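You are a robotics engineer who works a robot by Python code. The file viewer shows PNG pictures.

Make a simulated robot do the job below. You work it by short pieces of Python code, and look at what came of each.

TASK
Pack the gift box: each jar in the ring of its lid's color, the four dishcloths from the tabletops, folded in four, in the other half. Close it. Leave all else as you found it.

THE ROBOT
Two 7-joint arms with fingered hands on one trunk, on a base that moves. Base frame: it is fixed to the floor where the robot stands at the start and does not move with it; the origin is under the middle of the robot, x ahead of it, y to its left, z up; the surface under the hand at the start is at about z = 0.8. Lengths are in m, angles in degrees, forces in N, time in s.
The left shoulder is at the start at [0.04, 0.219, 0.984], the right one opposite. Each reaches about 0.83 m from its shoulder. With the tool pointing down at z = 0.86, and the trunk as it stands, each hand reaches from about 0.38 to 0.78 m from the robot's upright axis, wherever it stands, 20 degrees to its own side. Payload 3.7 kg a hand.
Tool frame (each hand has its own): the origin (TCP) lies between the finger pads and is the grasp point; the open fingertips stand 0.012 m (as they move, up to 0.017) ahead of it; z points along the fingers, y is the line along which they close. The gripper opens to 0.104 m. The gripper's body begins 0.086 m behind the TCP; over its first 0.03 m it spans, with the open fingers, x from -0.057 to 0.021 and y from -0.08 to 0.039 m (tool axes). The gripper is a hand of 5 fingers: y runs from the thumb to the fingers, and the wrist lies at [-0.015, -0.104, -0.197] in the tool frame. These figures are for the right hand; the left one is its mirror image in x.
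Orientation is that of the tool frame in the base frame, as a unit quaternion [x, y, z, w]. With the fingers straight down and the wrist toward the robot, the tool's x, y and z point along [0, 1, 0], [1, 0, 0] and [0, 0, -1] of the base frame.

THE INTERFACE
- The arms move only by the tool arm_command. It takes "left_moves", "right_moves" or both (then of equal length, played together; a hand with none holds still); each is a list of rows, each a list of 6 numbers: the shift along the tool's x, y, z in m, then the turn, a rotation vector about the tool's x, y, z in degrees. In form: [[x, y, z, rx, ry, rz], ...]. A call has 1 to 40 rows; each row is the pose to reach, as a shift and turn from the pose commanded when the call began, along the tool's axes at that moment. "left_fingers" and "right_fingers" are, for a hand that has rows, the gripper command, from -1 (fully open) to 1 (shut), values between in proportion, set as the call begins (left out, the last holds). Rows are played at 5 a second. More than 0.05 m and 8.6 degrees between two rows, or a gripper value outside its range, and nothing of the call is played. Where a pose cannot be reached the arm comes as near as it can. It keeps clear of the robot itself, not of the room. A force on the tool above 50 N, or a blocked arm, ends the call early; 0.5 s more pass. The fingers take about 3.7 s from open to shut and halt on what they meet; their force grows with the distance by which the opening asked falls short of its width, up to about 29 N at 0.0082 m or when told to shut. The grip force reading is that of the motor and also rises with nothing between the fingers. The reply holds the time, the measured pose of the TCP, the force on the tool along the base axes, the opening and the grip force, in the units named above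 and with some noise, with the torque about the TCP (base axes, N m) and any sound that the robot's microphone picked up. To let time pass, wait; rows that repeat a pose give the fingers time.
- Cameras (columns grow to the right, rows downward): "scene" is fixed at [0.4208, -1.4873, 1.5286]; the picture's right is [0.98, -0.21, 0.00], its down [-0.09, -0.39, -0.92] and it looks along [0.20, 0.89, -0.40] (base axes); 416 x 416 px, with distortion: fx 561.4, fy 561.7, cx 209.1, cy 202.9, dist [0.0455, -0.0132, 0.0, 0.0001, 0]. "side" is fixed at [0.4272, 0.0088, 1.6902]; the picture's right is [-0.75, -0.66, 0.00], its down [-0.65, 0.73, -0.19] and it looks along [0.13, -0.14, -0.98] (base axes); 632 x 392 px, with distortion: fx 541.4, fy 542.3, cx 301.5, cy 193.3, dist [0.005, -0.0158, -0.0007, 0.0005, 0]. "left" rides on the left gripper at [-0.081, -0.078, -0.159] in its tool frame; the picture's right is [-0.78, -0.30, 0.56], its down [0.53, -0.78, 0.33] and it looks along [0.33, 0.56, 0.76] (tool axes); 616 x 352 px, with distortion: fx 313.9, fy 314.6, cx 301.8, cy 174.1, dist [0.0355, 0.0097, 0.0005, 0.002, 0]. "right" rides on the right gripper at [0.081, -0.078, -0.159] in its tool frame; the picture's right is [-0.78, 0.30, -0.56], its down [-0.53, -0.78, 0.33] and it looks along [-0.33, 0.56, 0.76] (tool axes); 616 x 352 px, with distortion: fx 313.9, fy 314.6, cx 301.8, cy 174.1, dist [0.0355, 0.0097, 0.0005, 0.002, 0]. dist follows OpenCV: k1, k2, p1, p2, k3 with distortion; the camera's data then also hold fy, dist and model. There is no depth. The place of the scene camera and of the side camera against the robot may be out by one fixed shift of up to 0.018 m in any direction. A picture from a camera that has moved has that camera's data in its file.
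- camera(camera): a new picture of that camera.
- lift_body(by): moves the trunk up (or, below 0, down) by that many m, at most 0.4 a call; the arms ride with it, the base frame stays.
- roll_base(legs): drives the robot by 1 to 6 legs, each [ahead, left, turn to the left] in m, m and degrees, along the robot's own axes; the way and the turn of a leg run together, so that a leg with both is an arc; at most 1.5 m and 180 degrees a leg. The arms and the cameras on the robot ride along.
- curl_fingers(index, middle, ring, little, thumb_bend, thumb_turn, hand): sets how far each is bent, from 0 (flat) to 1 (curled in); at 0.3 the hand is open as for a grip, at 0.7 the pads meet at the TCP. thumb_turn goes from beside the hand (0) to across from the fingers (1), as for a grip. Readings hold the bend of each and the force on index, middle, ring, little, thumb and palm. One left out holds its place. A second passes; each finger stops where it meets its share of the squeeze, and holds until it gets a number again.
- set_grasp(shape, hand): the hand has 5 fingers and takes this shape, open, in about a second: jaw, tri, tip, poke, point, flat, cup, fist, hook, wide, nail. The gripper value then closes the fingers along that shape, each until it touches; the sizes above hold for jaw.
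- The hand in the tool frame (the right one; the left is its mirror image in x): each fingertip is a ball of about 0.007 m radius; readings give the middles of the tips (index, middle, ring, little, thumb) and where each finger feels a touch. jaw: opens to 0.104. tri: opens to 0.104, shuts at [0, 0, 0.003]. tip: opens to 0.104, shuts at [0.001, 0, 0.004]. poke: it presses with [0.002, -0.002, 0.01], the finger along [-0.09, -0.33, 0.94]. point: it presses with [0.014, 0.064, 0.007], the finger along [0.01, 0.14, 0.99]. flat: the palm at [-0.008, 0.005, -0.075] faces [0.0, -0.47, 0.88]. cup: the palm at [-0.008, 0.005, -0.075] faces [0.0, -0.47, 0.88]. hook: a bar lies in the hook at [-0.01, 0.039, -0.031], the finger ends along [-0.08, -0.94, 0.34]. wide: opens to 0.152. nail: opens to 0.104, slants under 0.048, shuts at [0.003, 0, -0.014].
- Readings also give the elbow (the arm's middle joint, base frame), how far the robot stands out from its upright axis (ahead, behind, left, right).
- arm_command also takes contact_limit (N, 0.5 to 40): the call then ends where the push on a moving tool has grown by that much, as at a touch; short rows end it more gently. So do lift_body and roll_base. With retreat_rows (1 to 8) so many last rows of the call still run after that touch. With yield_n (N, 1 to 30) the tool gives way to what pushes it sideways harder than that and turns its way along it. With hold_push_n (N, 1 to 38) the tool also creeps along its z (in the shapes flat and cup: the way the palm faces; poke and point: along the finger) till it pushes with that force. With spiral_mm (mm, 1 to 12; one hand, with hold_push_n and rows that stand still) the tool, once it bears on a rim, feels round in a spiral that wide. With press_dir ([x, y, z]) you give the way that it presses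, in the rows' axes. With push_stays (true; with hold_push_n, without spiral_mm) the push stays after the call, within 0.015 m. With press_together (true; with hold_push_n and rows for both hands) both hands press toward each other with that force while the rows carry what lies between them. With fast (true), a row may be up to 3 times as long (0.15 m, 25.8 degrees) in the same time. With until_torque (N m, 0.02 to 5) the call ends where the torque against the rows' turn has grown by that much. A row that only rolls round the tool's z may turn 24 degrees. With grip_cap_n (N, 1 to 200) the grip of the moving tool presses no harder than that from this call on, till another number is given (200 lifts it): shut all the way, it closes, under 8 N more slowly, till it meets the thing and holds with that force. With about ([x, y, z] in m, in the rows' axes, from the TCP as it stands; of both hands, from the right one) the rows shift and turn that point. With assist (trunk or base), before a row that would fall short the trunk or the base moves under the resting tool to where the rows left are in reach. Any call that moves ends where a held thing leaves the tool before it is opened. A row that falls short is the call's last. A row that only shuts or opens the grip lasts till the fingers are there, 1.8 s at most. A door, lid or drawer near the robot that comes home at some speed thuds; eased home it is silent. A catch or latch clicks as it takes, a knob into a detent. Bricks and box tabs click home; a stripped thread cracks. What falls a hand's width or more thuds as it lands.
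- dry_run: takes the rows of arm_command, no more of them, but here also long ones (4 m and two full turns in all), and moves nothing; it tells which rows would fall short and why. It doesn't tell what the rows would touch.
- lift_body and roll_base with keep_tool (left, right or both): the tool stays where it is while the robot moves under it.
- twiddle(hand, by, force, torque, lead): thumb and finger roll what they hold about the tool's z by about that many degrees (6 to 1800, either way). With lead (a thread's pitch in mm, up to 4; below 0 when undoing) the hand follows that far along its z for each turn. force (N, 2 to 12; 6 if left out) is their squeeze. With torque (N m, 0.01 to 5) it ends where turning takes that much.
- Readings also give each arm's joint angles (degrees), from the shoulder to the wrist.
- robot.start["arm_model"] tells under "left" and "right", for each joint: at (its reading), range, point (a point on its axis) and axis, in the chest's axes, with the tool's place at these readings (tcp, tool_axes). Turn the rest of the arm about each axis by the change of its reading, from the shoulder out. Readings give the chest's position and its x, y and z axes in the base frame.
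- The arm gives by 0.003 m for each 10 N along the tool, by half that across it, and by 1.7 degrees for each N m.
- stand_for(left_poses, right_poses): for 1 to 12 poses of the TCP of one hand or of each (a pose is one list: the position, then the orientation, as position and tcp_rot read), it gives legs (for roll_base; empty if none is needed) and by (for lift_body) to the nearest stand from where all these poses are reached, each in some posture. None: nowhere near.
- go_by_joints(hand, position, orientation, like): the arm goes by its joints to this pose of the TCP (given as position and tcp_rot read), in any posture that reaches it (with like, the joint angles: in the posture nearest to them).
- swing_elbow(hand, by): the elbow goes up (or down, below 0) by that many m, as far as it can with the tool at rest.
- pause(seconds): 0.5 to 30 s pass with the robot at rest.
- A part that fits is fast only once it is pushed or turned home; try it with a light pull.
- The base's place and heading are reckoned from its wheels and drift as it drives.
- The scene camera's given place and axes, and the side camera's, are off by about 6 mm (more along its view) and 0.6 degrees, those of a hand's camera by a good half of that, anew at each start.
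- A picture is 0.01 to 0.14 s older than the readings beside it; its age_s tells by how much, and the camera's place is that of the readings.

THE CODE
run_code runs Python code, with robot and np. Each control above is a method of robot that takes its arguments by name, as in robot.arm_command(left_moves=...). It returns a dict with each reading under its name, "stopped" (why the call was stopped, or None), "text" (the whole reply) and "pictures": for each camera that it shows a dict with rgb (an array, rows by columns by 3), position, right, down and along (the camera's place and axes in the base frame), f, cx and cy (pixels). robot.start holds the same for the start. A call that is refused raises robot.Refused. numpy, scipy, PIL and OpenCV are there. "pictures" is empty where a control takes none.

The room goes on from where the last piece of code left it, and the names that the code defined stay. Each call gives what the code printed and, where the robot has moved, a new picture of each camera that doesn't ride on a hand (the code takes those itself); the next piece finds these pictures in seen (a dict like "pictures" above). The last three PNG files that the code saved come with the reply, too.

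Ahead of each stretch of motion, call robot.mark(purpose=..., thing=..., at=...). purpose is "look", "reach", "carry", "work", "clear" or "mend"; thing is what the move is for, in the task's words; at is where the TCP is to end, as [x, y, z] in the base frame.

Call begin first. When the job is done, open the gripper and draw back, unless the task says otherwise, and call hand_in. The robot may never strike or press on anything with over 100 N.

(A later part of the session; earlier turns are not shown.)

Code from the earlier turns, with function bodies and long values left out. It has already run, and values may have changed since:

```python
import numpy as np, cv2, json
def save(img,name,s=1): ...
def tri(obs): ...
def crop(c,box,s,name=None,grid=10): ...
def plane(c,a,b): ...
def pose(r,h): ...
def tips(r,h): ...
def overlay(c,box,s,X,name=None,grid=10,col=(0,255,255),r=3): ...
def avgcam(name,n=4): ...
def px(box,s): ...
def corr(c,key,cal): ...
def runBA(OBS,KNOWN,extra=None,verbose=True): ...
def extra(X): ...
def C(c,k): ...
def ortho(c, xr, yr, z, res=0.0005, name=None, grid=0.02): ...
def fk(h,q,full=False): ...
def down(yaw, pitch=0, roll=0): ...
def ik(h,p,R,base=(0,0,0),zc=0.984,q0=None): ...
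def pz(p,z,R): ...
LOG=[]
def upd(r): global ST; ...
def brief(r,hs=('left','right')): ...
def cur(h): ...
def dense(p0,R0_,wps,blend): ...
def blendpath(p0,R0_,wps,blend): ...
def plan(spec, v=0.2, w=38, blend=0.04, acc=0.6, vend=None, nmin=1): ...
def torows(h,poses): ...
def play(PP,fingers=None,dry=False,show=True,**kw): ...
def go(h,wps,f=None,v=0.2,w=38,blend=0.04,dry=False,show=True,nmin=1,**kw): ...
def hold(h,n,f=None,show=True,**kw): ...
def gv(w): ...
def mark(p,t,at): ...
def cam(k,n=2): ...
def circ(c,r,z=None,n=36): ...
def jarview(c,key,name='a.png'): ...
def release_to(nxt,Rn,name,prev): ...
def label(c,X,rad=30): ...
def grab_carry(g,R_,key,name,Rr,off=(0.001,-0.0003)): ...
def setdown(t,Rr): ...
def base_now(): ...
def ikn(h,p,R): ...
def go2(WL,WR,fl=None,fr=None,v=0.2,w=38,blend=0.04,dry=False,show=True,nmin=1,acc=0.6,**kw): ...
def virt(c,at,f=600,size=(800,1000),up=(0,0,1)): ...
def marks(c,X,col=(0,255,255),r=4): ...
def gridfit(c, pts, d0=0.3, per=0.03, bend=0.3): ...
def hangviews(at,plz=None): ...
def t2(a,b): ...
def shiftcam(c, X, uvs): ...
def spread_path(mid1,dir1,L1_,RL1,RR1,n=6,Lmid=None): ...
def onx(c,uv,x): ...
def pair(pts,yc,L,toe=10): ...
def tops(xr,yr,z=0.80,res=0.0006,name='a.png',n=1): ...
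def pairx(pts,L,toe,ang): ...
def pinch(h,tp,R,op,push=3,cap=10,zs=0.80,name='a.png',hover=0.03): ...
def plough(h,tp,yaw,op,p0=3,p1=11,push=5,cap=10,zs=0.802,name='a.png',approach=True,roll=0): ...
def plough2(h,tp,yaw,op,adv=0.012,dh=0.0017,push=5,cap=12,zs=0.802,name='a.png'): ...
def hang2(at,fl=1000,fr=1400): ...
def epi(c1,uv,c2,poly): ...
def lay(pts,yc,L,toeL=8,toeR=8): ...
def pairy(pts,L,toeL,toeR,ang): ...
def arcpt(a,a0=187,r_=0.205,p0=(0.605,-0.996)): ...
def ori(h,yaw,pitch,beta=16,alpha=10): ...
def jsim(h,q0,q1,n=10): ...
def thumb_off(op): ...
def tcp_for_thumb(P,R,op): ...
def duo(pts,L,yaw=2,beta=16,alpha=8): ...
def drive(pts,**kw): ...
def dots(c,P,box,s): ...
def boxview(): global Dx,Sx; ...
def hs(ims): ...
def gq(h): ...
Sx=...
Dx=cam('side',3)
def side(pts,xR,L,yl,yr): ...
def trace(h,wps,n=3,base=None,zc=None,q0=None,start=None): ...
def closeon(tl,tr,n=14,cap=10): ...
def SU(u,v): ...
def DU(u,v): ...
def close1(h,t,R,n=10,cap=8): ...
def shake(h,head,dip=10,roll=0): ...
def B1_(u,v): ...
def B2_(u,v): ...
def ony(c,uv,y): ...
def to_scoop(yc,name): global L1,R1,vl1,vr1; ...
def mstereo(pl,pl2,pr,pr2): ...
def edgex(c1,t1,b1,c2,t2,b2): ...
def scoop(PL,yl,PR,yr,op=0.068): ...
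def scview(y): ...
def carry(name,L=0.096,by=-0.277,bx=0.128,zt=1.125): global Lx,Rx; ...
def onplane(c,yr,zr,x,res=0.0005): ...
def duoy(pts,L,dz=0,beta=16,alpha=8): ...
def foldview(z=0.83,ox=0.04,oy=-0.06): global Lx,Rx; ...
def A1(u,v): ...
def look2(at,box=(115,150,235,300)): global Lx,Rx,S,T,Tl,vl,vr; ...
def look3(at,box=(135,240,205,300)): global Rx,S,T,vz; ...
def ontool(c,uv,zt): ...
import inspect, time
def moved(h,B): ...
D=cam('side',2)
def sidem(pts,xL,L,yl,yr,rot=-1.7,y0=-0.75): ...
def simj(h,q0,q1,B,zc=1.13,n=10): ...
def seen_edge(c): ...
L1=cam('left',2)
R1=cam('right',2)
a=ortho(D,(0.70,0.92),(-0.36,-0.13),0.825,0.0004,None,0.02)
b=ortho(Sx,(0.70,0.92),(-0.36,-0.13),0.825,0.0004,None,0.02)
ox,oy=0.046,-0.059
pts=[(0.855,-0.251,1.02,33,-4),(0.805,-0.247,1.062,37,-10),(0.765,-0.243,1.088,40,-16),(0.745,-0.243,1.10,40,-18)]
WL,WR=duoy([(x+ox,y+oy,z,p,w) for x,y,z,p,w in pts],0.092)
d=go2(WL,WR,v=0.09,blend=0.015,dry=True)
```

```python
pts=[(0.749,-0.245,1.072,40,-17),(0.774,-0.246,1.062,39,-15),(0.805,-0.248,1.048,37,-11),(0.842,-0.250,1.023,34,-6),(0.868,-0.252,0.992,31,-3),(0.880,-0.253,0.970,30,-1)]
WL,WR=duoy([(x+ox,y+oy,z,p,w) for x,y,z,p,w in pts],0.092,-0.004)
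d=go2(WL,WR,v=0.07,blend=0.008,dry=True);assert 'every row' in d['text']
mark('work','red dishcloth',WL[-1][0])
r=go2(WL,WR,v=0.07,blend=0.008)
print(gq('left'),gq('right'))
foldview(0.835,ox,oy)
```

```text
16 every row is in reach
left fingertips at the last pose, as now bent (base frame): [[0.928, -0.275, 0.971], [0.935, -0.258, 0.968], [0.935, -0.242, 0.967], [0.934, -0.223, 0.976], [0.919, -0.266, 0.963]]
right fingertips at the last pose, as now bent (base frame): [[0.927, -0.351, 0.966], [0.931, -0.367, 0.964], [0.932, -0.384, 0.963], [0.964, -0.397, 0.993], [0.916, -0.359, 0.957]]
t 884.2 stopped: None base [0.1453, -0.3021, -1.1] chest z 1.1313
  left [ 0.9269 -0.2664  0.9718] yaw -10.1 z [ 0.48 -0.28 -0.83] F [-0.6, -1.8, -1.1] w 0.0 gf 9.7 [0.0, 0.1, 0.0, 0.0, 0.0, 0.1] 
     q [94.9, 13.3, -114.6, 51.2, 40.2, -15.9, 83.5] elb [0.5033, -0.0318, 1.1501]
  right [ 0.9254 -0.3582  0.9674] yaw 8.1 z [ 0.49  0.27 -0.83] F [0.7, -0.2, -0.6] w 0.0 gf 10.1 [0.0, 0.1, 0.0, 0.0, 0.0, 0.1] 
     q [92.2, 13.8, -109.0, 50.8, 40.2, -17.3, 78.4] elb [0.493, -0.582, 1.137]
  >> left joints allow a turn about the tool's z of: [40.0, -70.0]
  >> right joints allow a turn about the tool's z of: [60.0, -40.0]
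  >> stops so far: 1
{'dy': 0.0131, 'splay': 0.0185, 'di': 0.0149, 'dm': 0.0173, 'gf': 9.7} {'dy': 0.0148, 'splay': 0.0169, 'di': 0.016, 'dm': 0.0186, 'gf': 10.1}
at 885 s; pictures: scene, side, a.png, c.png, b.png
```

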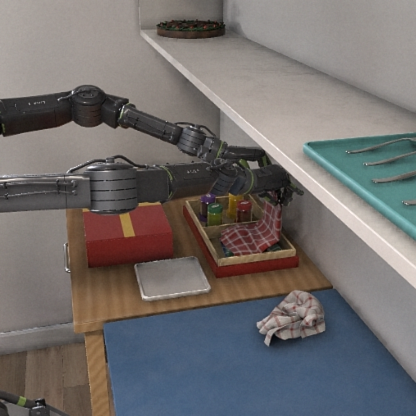

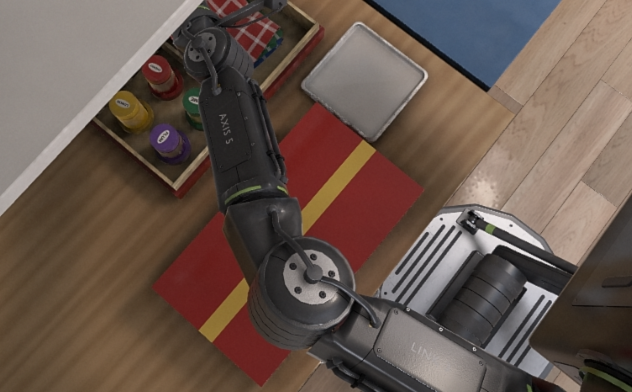

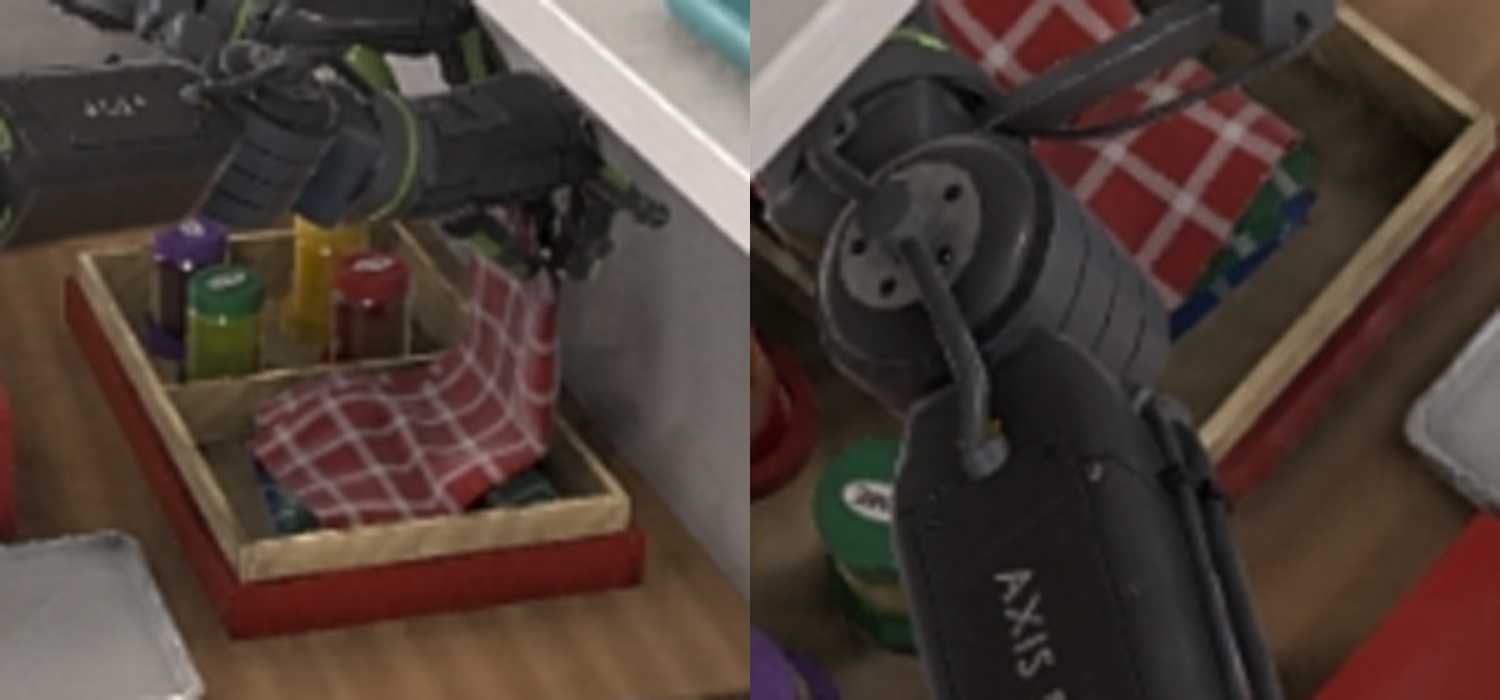

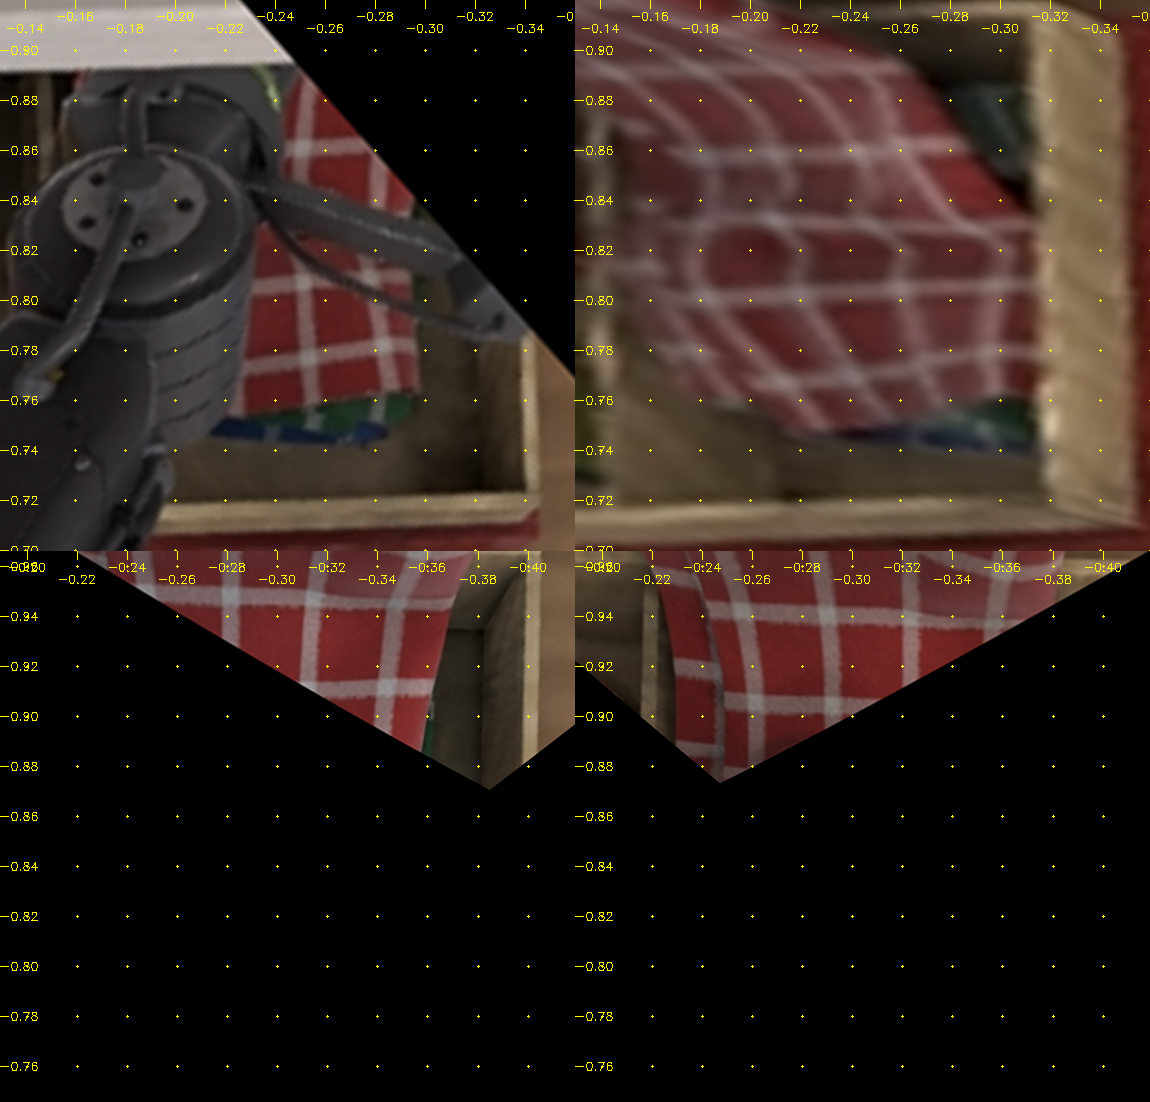

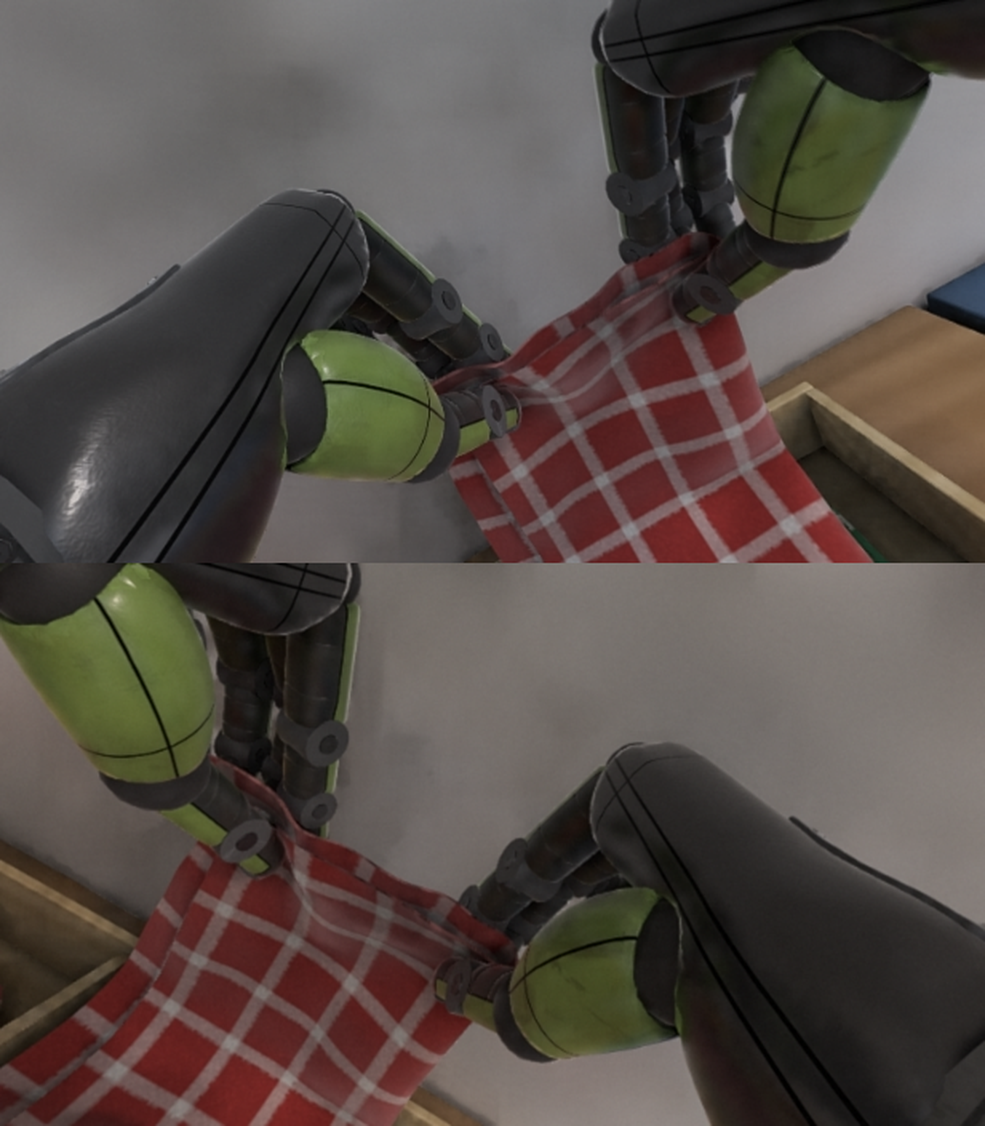

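```python
pts=[(0.876,-0.251,0.950,30,0),(0.856,-0.249,0.919,30,1),(0.822,-0.247,0.896,30,2),(0.797,-0.246,0.886,30,2)]
WL,WR=duoy([(x+ox,y+oy,z,p,w) for x,y,z,p,w in pts],0.092,-0.002)
d=go2(WL,WR,v=0.06,blend=0.012,dry=True);assert 'every row' in d['text']
mark('work','red dishcloth',WL[-1][0])
r=go2(WL,WR,v=0.06,blend=0.012)
print(gq('left'),gq('right'))
foldview(0.845,ox,oy)
```

```text
11 every row is in reach
left fingertips at the last pose, as now bent (base frame): [[0.844, -0.268, 0.886], [0.849, -0.251, 0.883], [0.848, -0.234, 0.882], [0.846, -0.216, 0.89], [0.834, -0.26, 0.878]]
right fingertips at the last pose, as now bent (base frame): [[0.846, -0.344, 0.883], [0.851, -0.36, 0.88], [0.853, -0.376, 0.88], [0.886, -0.388, 0.909], [0.835, -0.352, 0.874]]
t 891.9 stopped: None base [0.1453, -0.3021, -1.1] chest z 1.1306
  left [ 0.8409 -0.2598  0.8869] yaw -7.3 z [ 0.49 -0.26 -0.83] F [-0.4, -1.8, -1.3] w 0.0 gf 9.5 [0.0, 0.0, 0.1, 0.0, 0.1, 0.0] 
     q [80.2, 26.3, -100.2, 78.9, 6.3, -36.7, 100.1] elb [0.4801, 0.037, 1.078]
  right [ 0.8453 -0.3512  0.8847] yaw 10.9 z [ 0.47  0.29 -0.84] F [0.4, -0.1, -0.8] w 0.0 gf 9.8 [0.0, 0.1, 0.0, 0.0, 0.0, 0.0] 
     q [76.3, 25.4, -93.5, 74.3, 10.8, -28.7, 88.2] elb [0.466, -0.6429, 1.06]
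  >> left joints allow a turn about the tool's z of: [100.0, -120.0]
  >> right joints allow a turn about the tool's z of: [120.0, -80.0]
  >> stops so far: 1
{'dy': 0.0131, 'splay': 0.0185, 'di': 0.0149, 'dm': 0.0173, 'gf': 9.5} {'dy': 0.0148, 'splay': 0.0169, 'di': 0.016, 'dm': 0.0186, 'gf': 9.8}
at 893 s; pictures: scene, side, a.png, c.png, b.png
```

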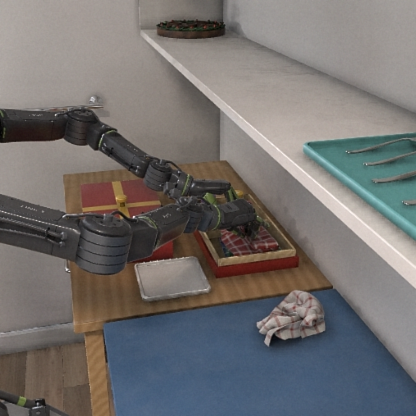

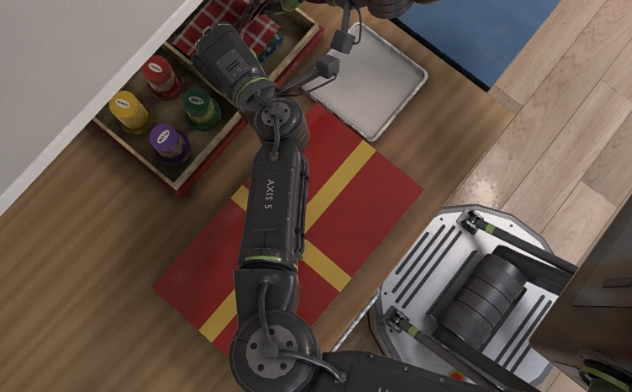

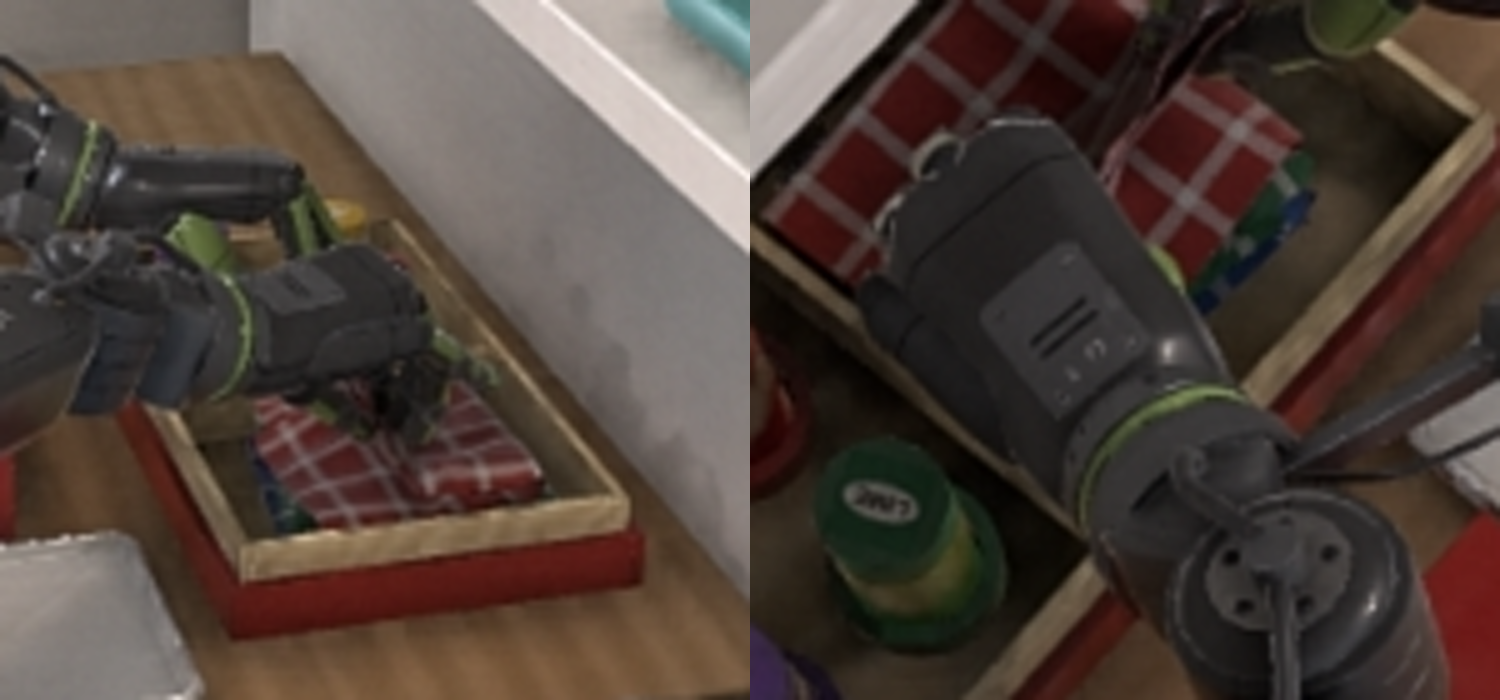

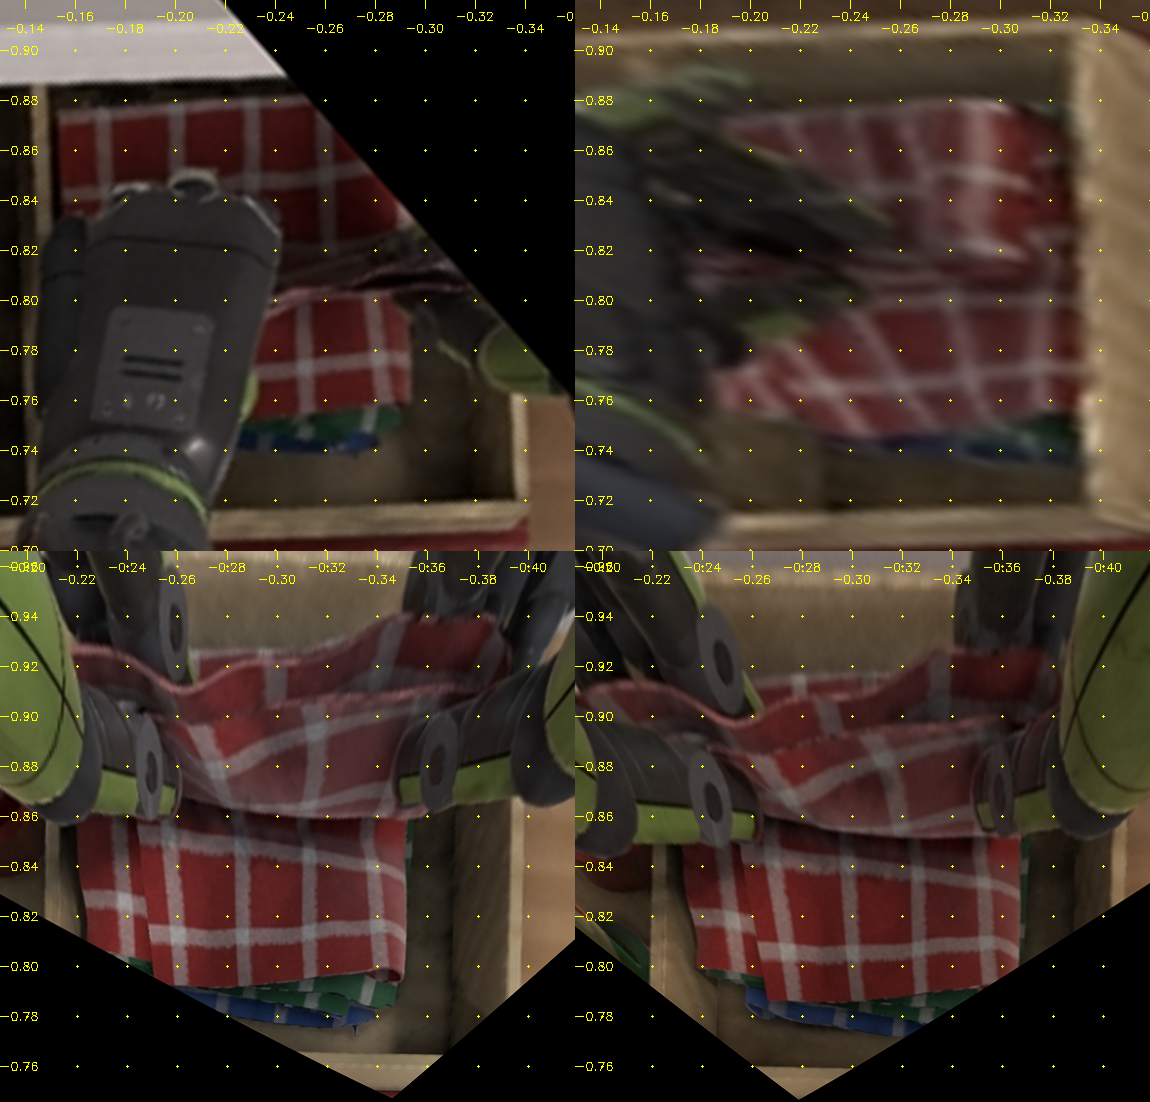

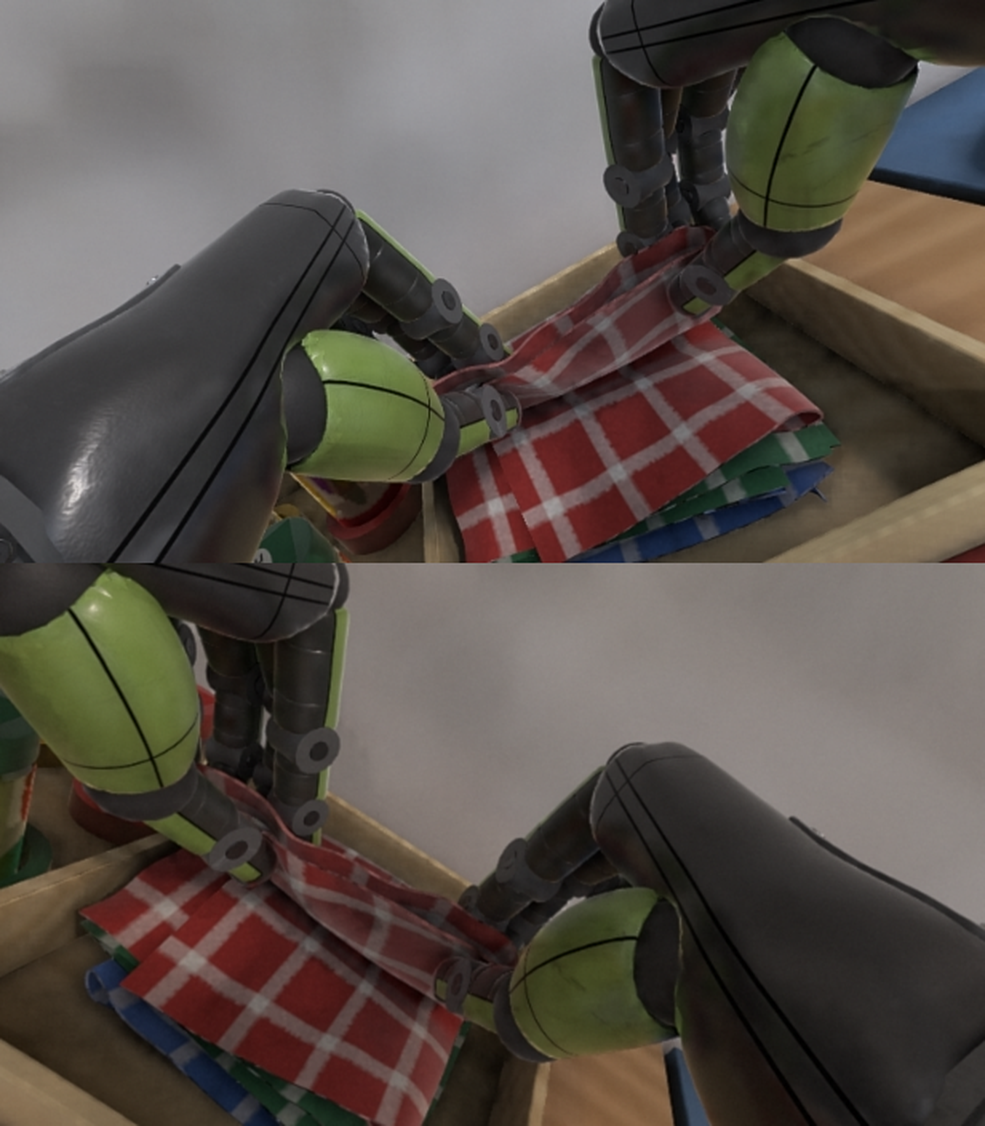

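```python
mark('clear','red dishcloth',[0.715+ox,-0.246+oy,0.985])
pl,Rl=cur('left');pr,Rr=cur('right')
PP={'left':[(pl+np.array([-0.006,0,0.001])*(i+1)/5,Rl) for i in range(5)],'right':[(pr+np.array([-0.006,0,0.001])*(i+1)/5,Rr) for i in range(5)]}
r=play(PP,{'left':gv(0.032),'right':gv(0.032)},show=False)
pts=[(0.765,-0.246,0.892,27,2),(0.74,-0.247,0.92,22,1),(0.715,-0.25,0.985,15,0)]
WL,WR=duoy([(x+ox,y+oy,z,p,w) for x,y,z,p,w in pts],0.098)
d=go2(WL,WR,v=0.1,blend=0.015,dry=True);assert 'every row' in d['text']
r=go2(WL,WR,v=0.1,blend=0.015)
foldview(0.845,ox,oy)
```

```text
8 every row is in reach
left fingertips at the last pose, as now bent (base frame): [[0.782, -0.271, 0.989], [0.786, -0.255, 0.986], [0.788, -0.238, 0.986], [0.791, -0.221, 0.994], [0.739, -0.258, 0.975]]
right fingertips at the last pose, as now bent (base frame): [[0.783, -0.348, 0.989], [0.786, -0.365, 0.985], [0.789, -0.381, 0.986], [0.792, -0.399, 0.994], [0.738, -0.361, 0.975]]
t 896.7 stopped: None base [0.1453, -0.3021, -1.1] chest z 1.1311
  left [ 0.7608 -0.2605  0.9848] yaw -8.0 z [ 0.25 -0.27 -0.93] F [-0.9, -2.3, -1.4] w 0.033 gf 0.1 [0.0, 0.0, 0.0, 0.0, 0.0, 0.1] 
     q [101.8, 33.0, -105.2, 97.0, 48.3, -45.4, 83.0] elb [0.464, 0.0699, 1.1831]
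  right [ 0.7608 -0.3577  0.9846] yaw 8.0 z [ 0.25  0.28 -0.93] F [0.9, -0.3, -0.6] w 0.0333 gf 0.1 [0.0, 0.0, 0.0, 0.0, 0.0, 0.1] 
     q [97.6, 33.7, -99.8, 96.0, 48.8, -45.6, 77.2] elb [0.4511, -0.684, 1.1641]
  >> left joints allow a turn about the tool's z of: [30.0, -140.0]
  >> right joints allow a turn about the tool's z of: [130.0, -20.0]
  >> stops so far: 1
at 897 s; pictures: scene, side, a.png, c.png, b.png
```

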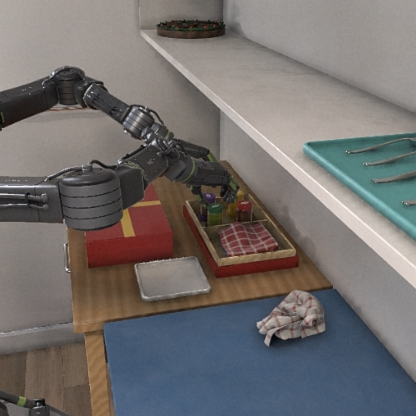

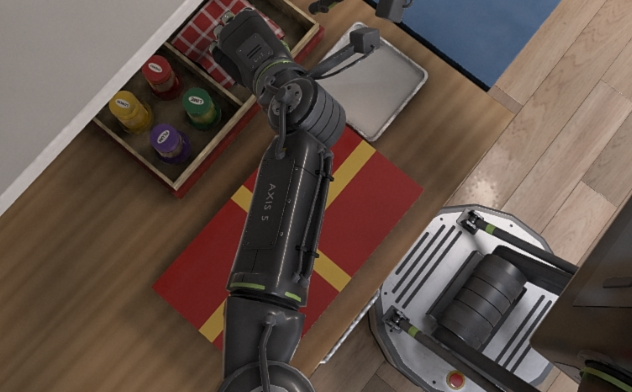

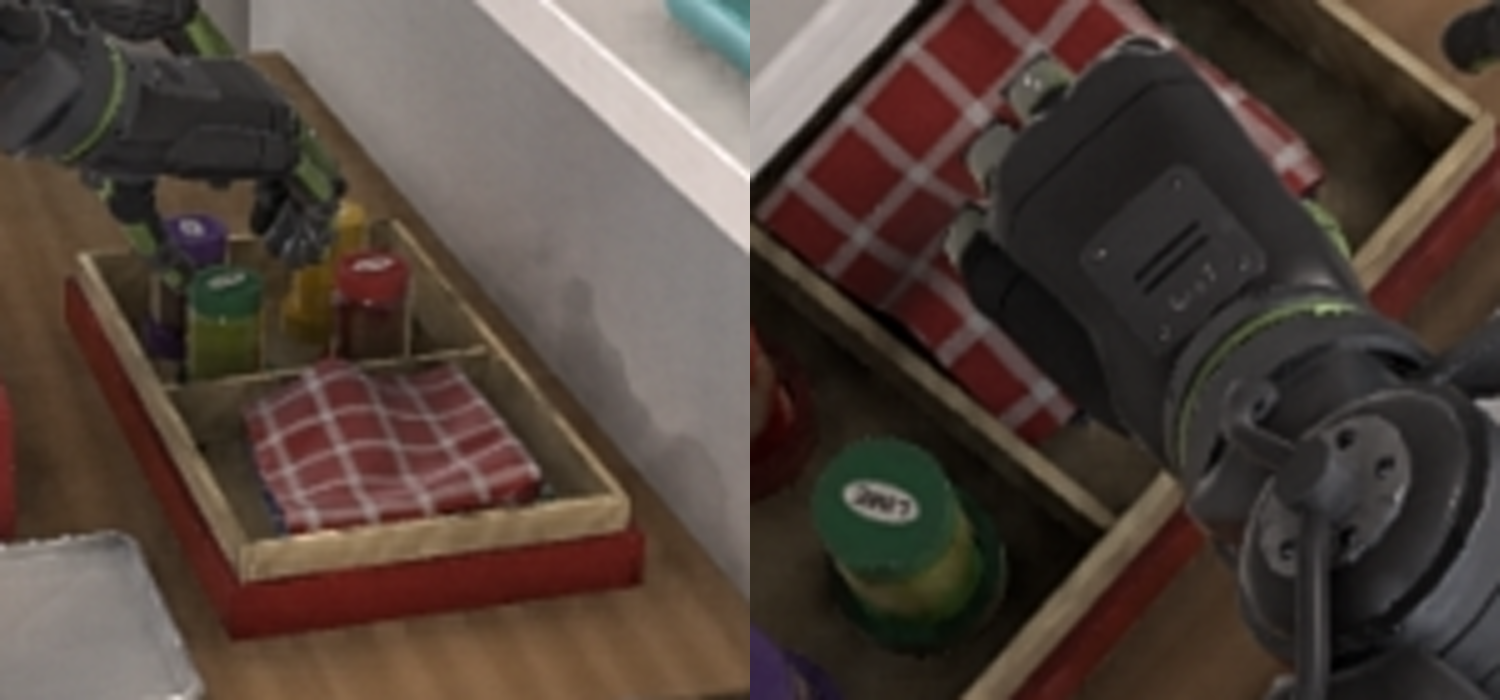

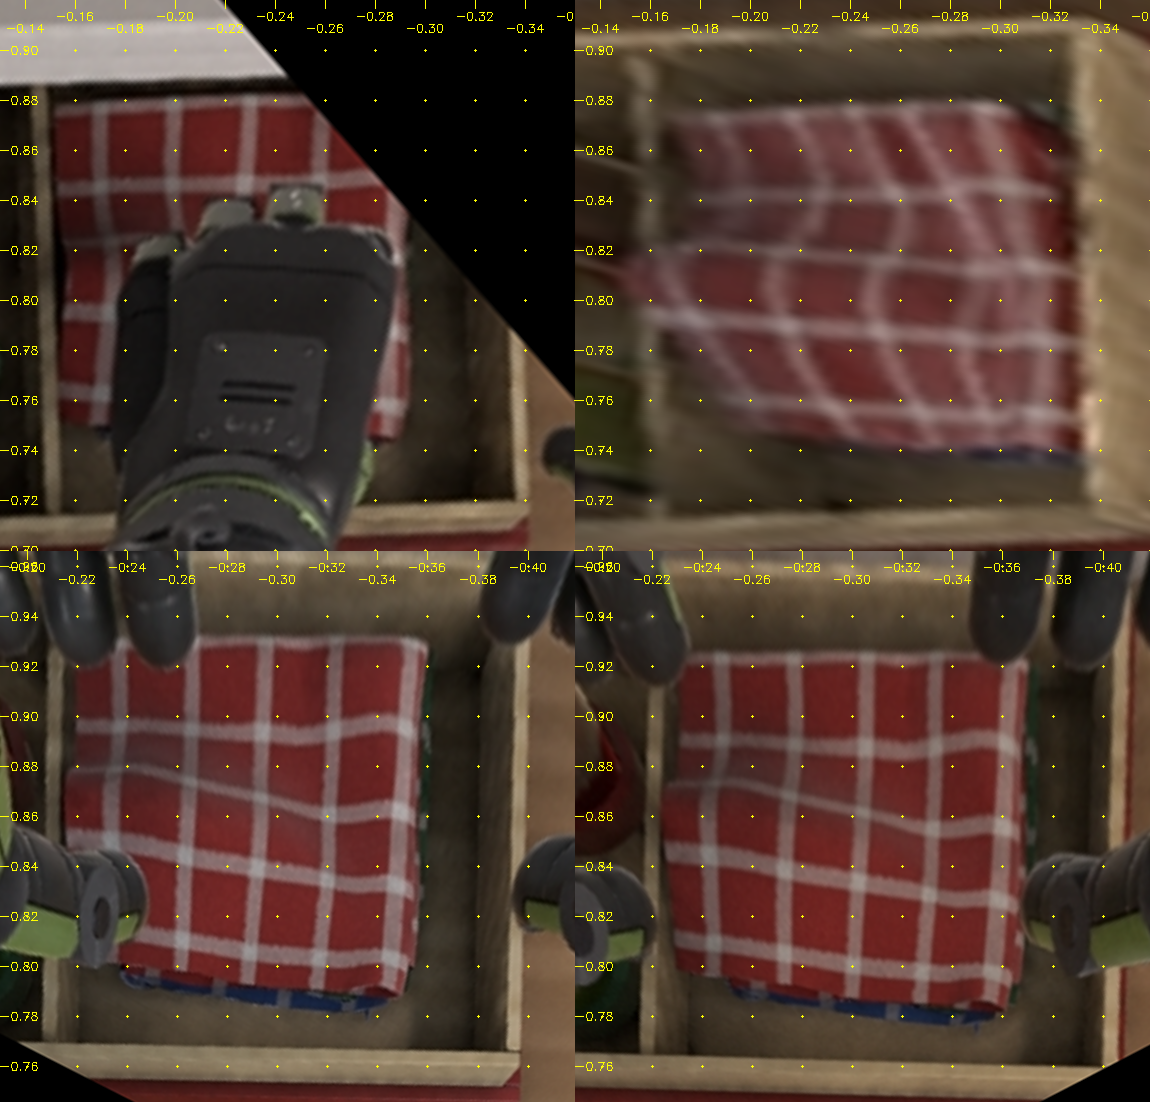

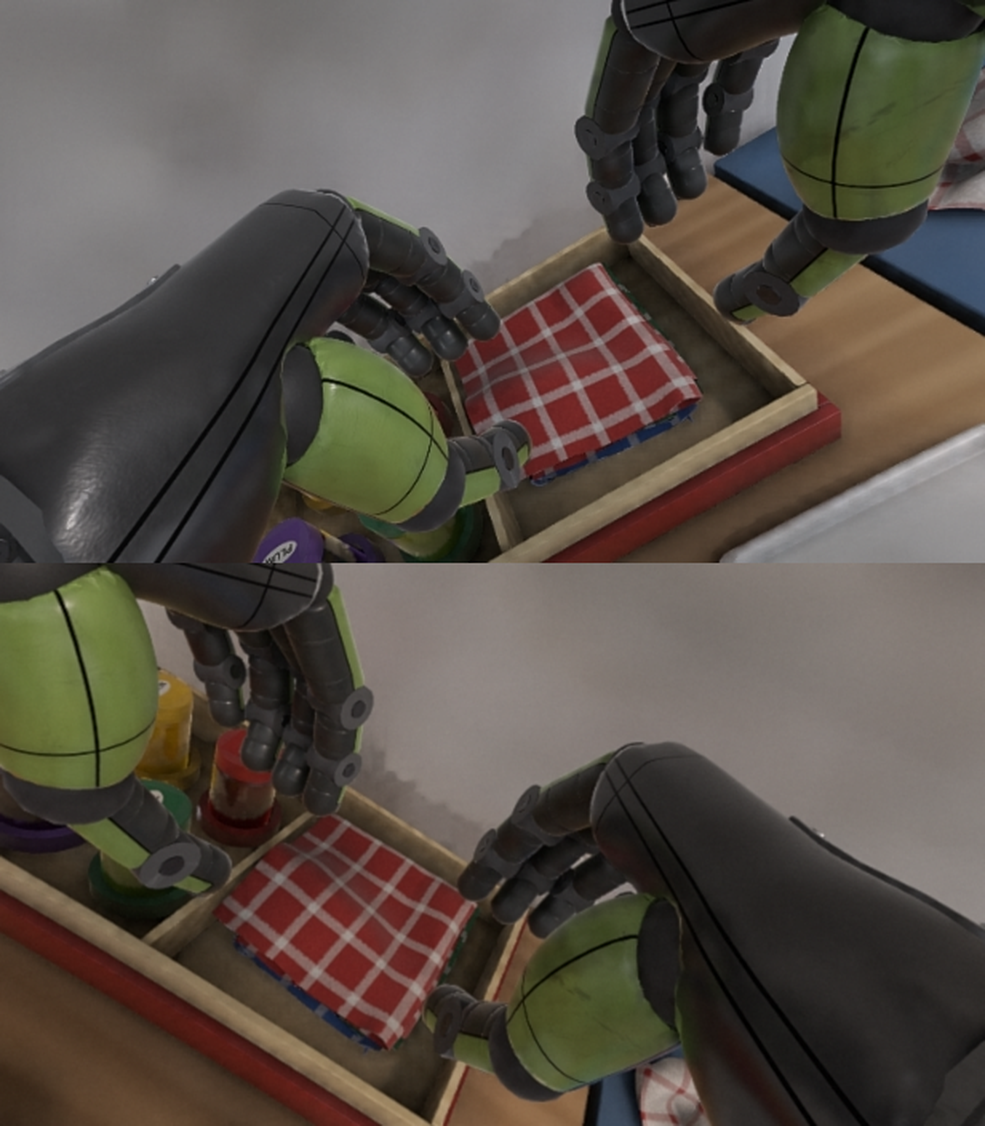

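```python
mark('reach','white dishcloth',[0.72,-0.65,0.985])
r=drive([(0.105,-0.47,-1.1),(0.105,-0.655,-1.1)])
Lx,Rx=tops((0.70,1.0),(-0.78,-0.48),0.81,0.0004,n=3)
at=(0.80,-0.65,0.82)
vl=virt(Lx,at,1300,(750,700));vr=virt(Rx,at,1300,(750,700))
save(np.hstack([vl['rgb'],vr['rgb']]),'b.png')
S=cam('scene',4);save(crop(S,(240,275,340,360),11,None,10),'c.png')
```

```text
t 899.9 stopped: None base [0.1028, -0.6528, -1.1] chest z 1.1311
  left [ 0.7156 -0.6196  0.9854] yaw -8.6 z [ 0.24 -0.28 -0.93] F [-0.9, -2.0, -1.3] w 0.033 gf 0.1 [0.1, 0.1, 0.1, 0.0, 0.1, 0.0] 
     q [101.7, 33.1, -105.1, 97.1, 48.4, -45.2, 83.0] elb [0.4222, -0.285, 1.1819]
  right [ 0.7159 -0.7172  0.985 ] yaw 7.5 z [ 0.25  0.28 -0.93] F [0.7, -0.2, -0.9] w 0.0333 gf 0.1 [0.1, 0.0, 0.0, 0.0, 0.1, 0.0] 
     q [97.6, 33.8, -99.8, 95.9, 48.9, -45.5, 77.0] elb [0.4029, -1.0399, 1.1651]
  >> stops so far: 1
at 900 s; pictures: scene, side, a.png, b.png, c.png
```

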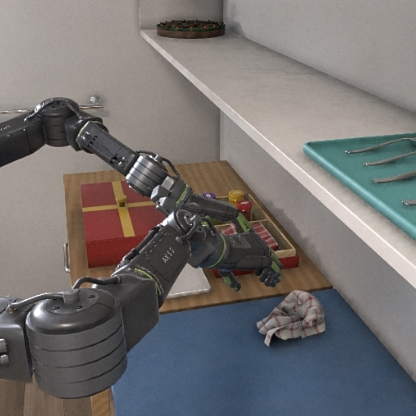

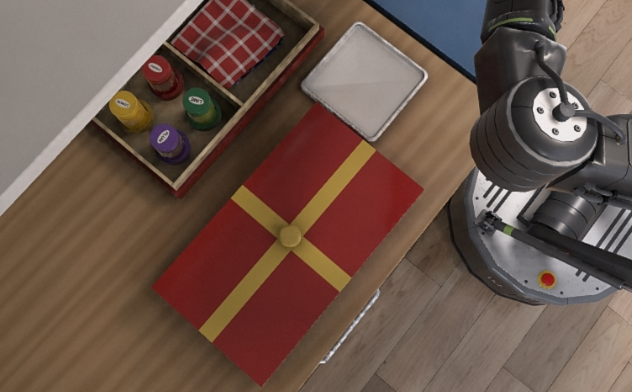

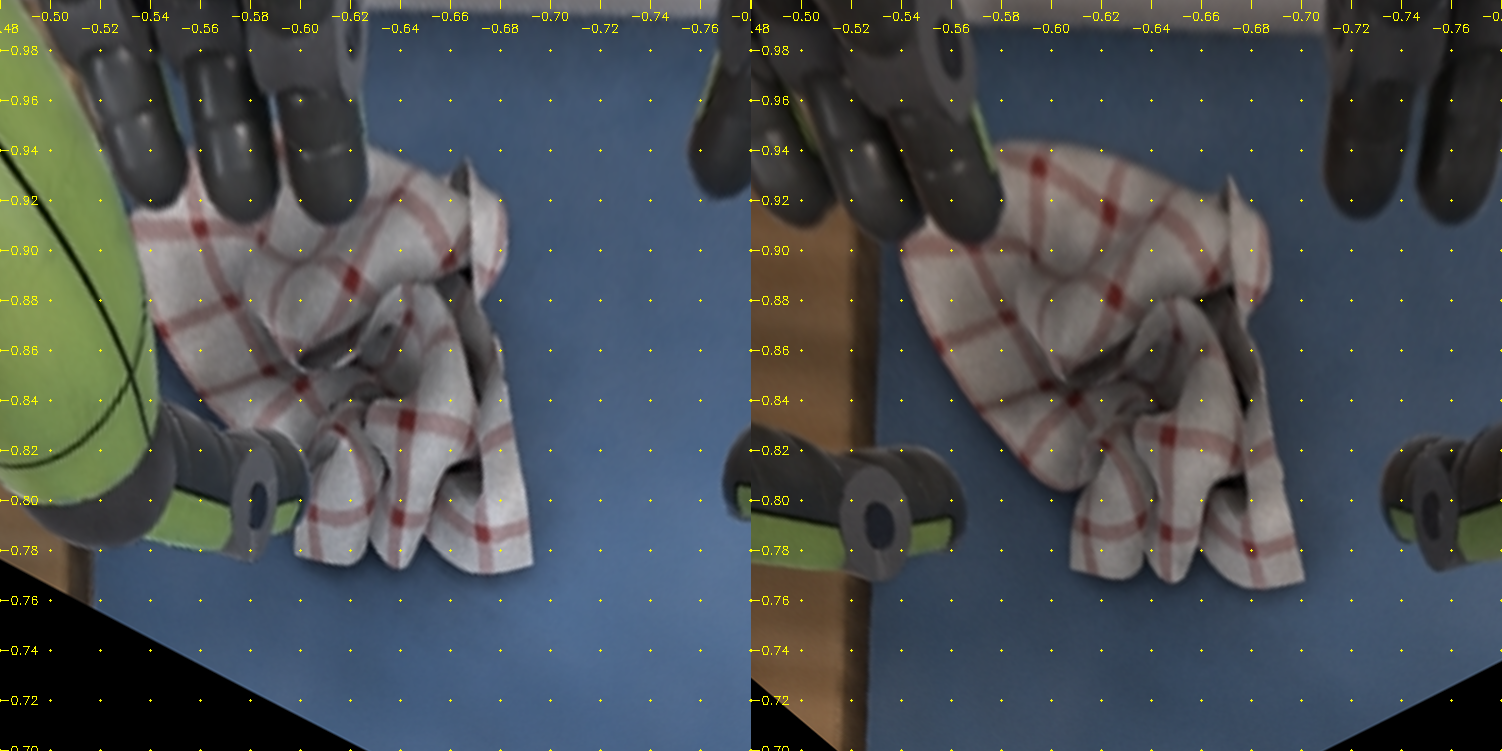

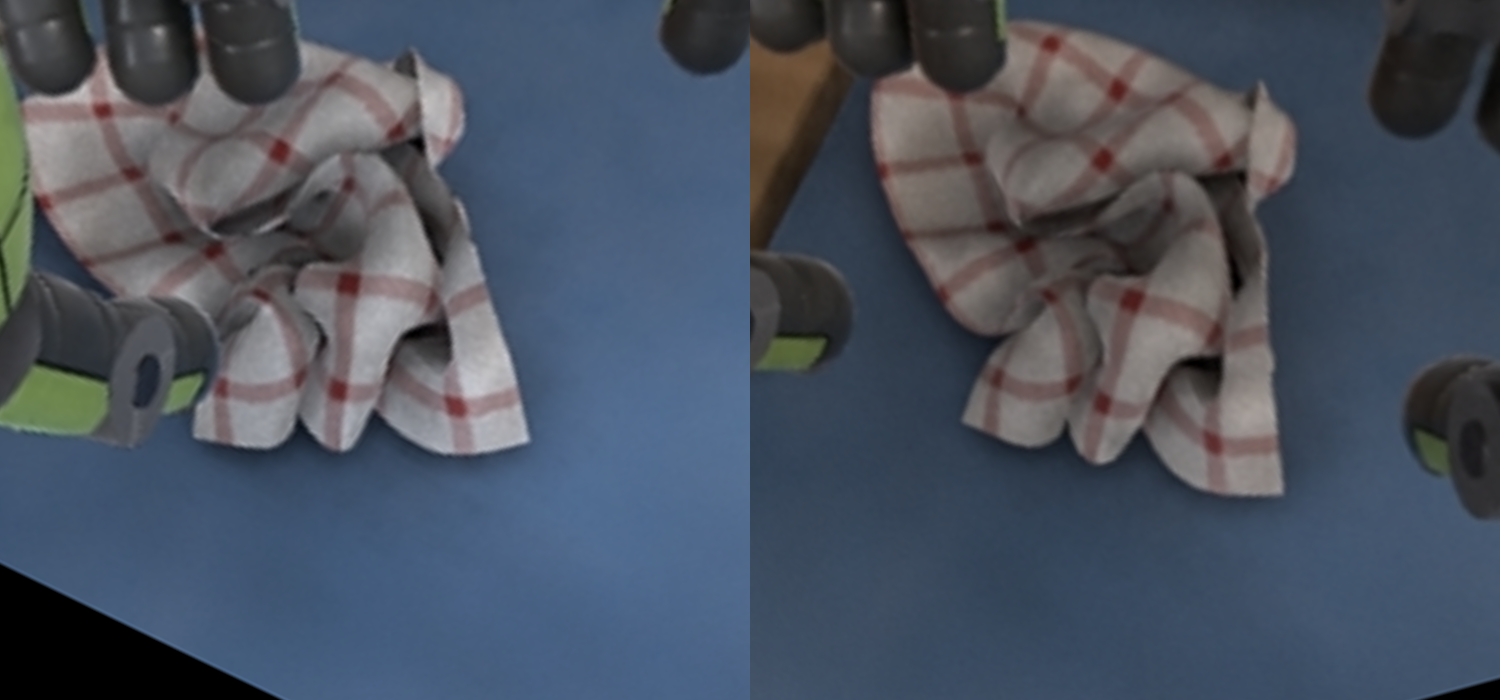

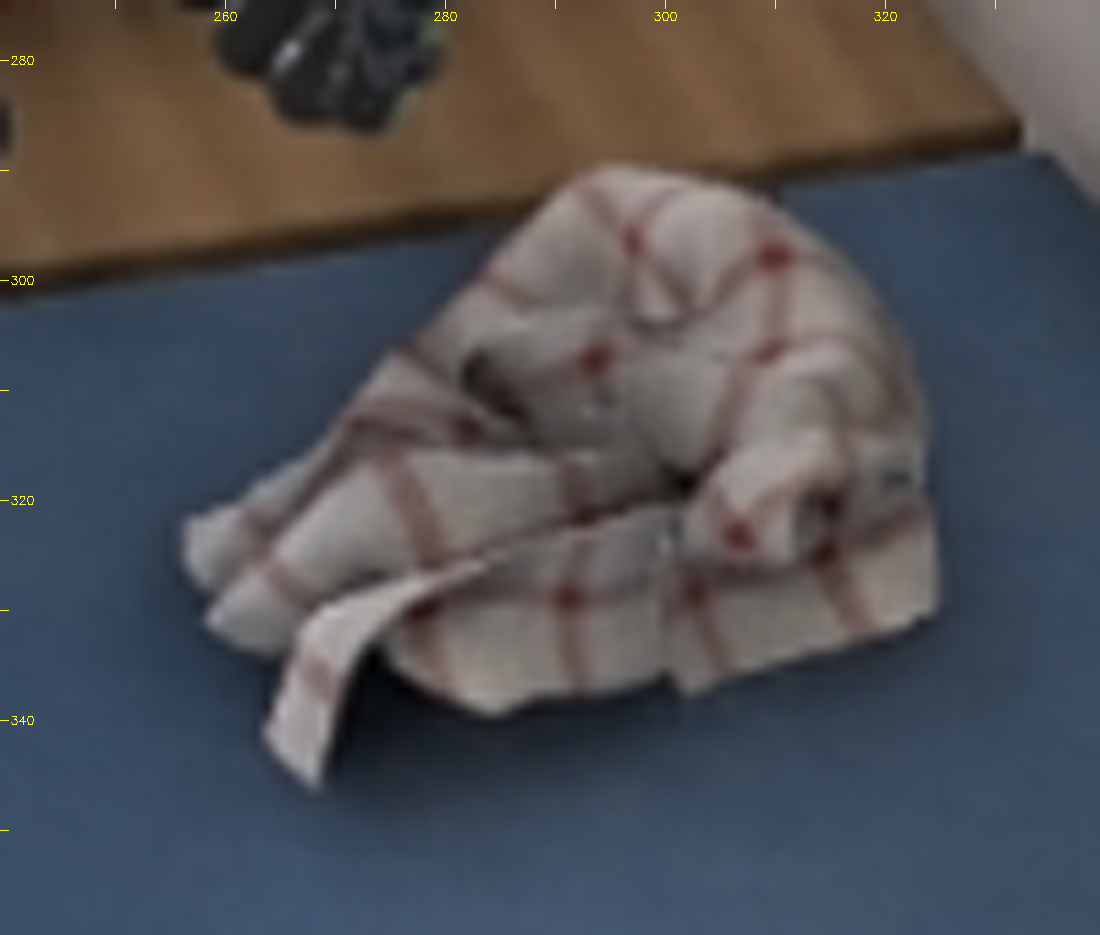

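```python
at0=(0.78,-0.635,0.82)
fl1=virt(L1,at0,5000,(1000,500));fr1=virt(R1,at0,5000,(1000,500))
save(np.vstack([fl1['rgb'],fr1['rgb']]),'a.png')
print(L1['position'],R1['position'])
pts=dict(cL=((195,437),(963,421)),cR=((528,442),(1283,494)),dotR=((457,407),(1213,442)),dotM=((339,391),(1103,403)),dotM2=((349,283),(1133,300)),dotL=((222,389),(995,378)),tipM=((345,452),(1100,464)),s2=((487,291),(1269,335)),far=((413,47),(1261,82)))
for k,(a,b) in pts.items():
    X,e=tri([(vl,a),(vr,(b[0]-750,b[1]))]);print(k,X.round(4),e)
```

```text
[ 0.1879 -0.6861  0.8172] [ 0.1862 -0.8084  0.8191]
cL [ 0.8155 -0.589   0.7427] [0.0028, 0.0028]
cR [ 0.8076 -0.7024  0.747 ] [0.0031, 0.0031]
dotR [ 0.8095 -0.6773  0.7679] [0.0027, 0.0027]
dotM [ 0.8182 -0.6389  0.7658] [0.0027, 0.0027]
dotM2 [ 0.8472 -0.643   0.7861] [0.0027, 0.0027]
dotL [ 0.8251 -0.5993  0.7582] [0.0025, 0.0025]
tipM [ 0.8056 -0.6404  0.7474] [0.0027, 0.0027]
s2 [ 0.847  -0.6891  0.7801] [0.003, 0.003]
far [ 0.9627 -0.6691  0.7828] [0.003, 0.003]
at 900 s; pictures: a.png
```

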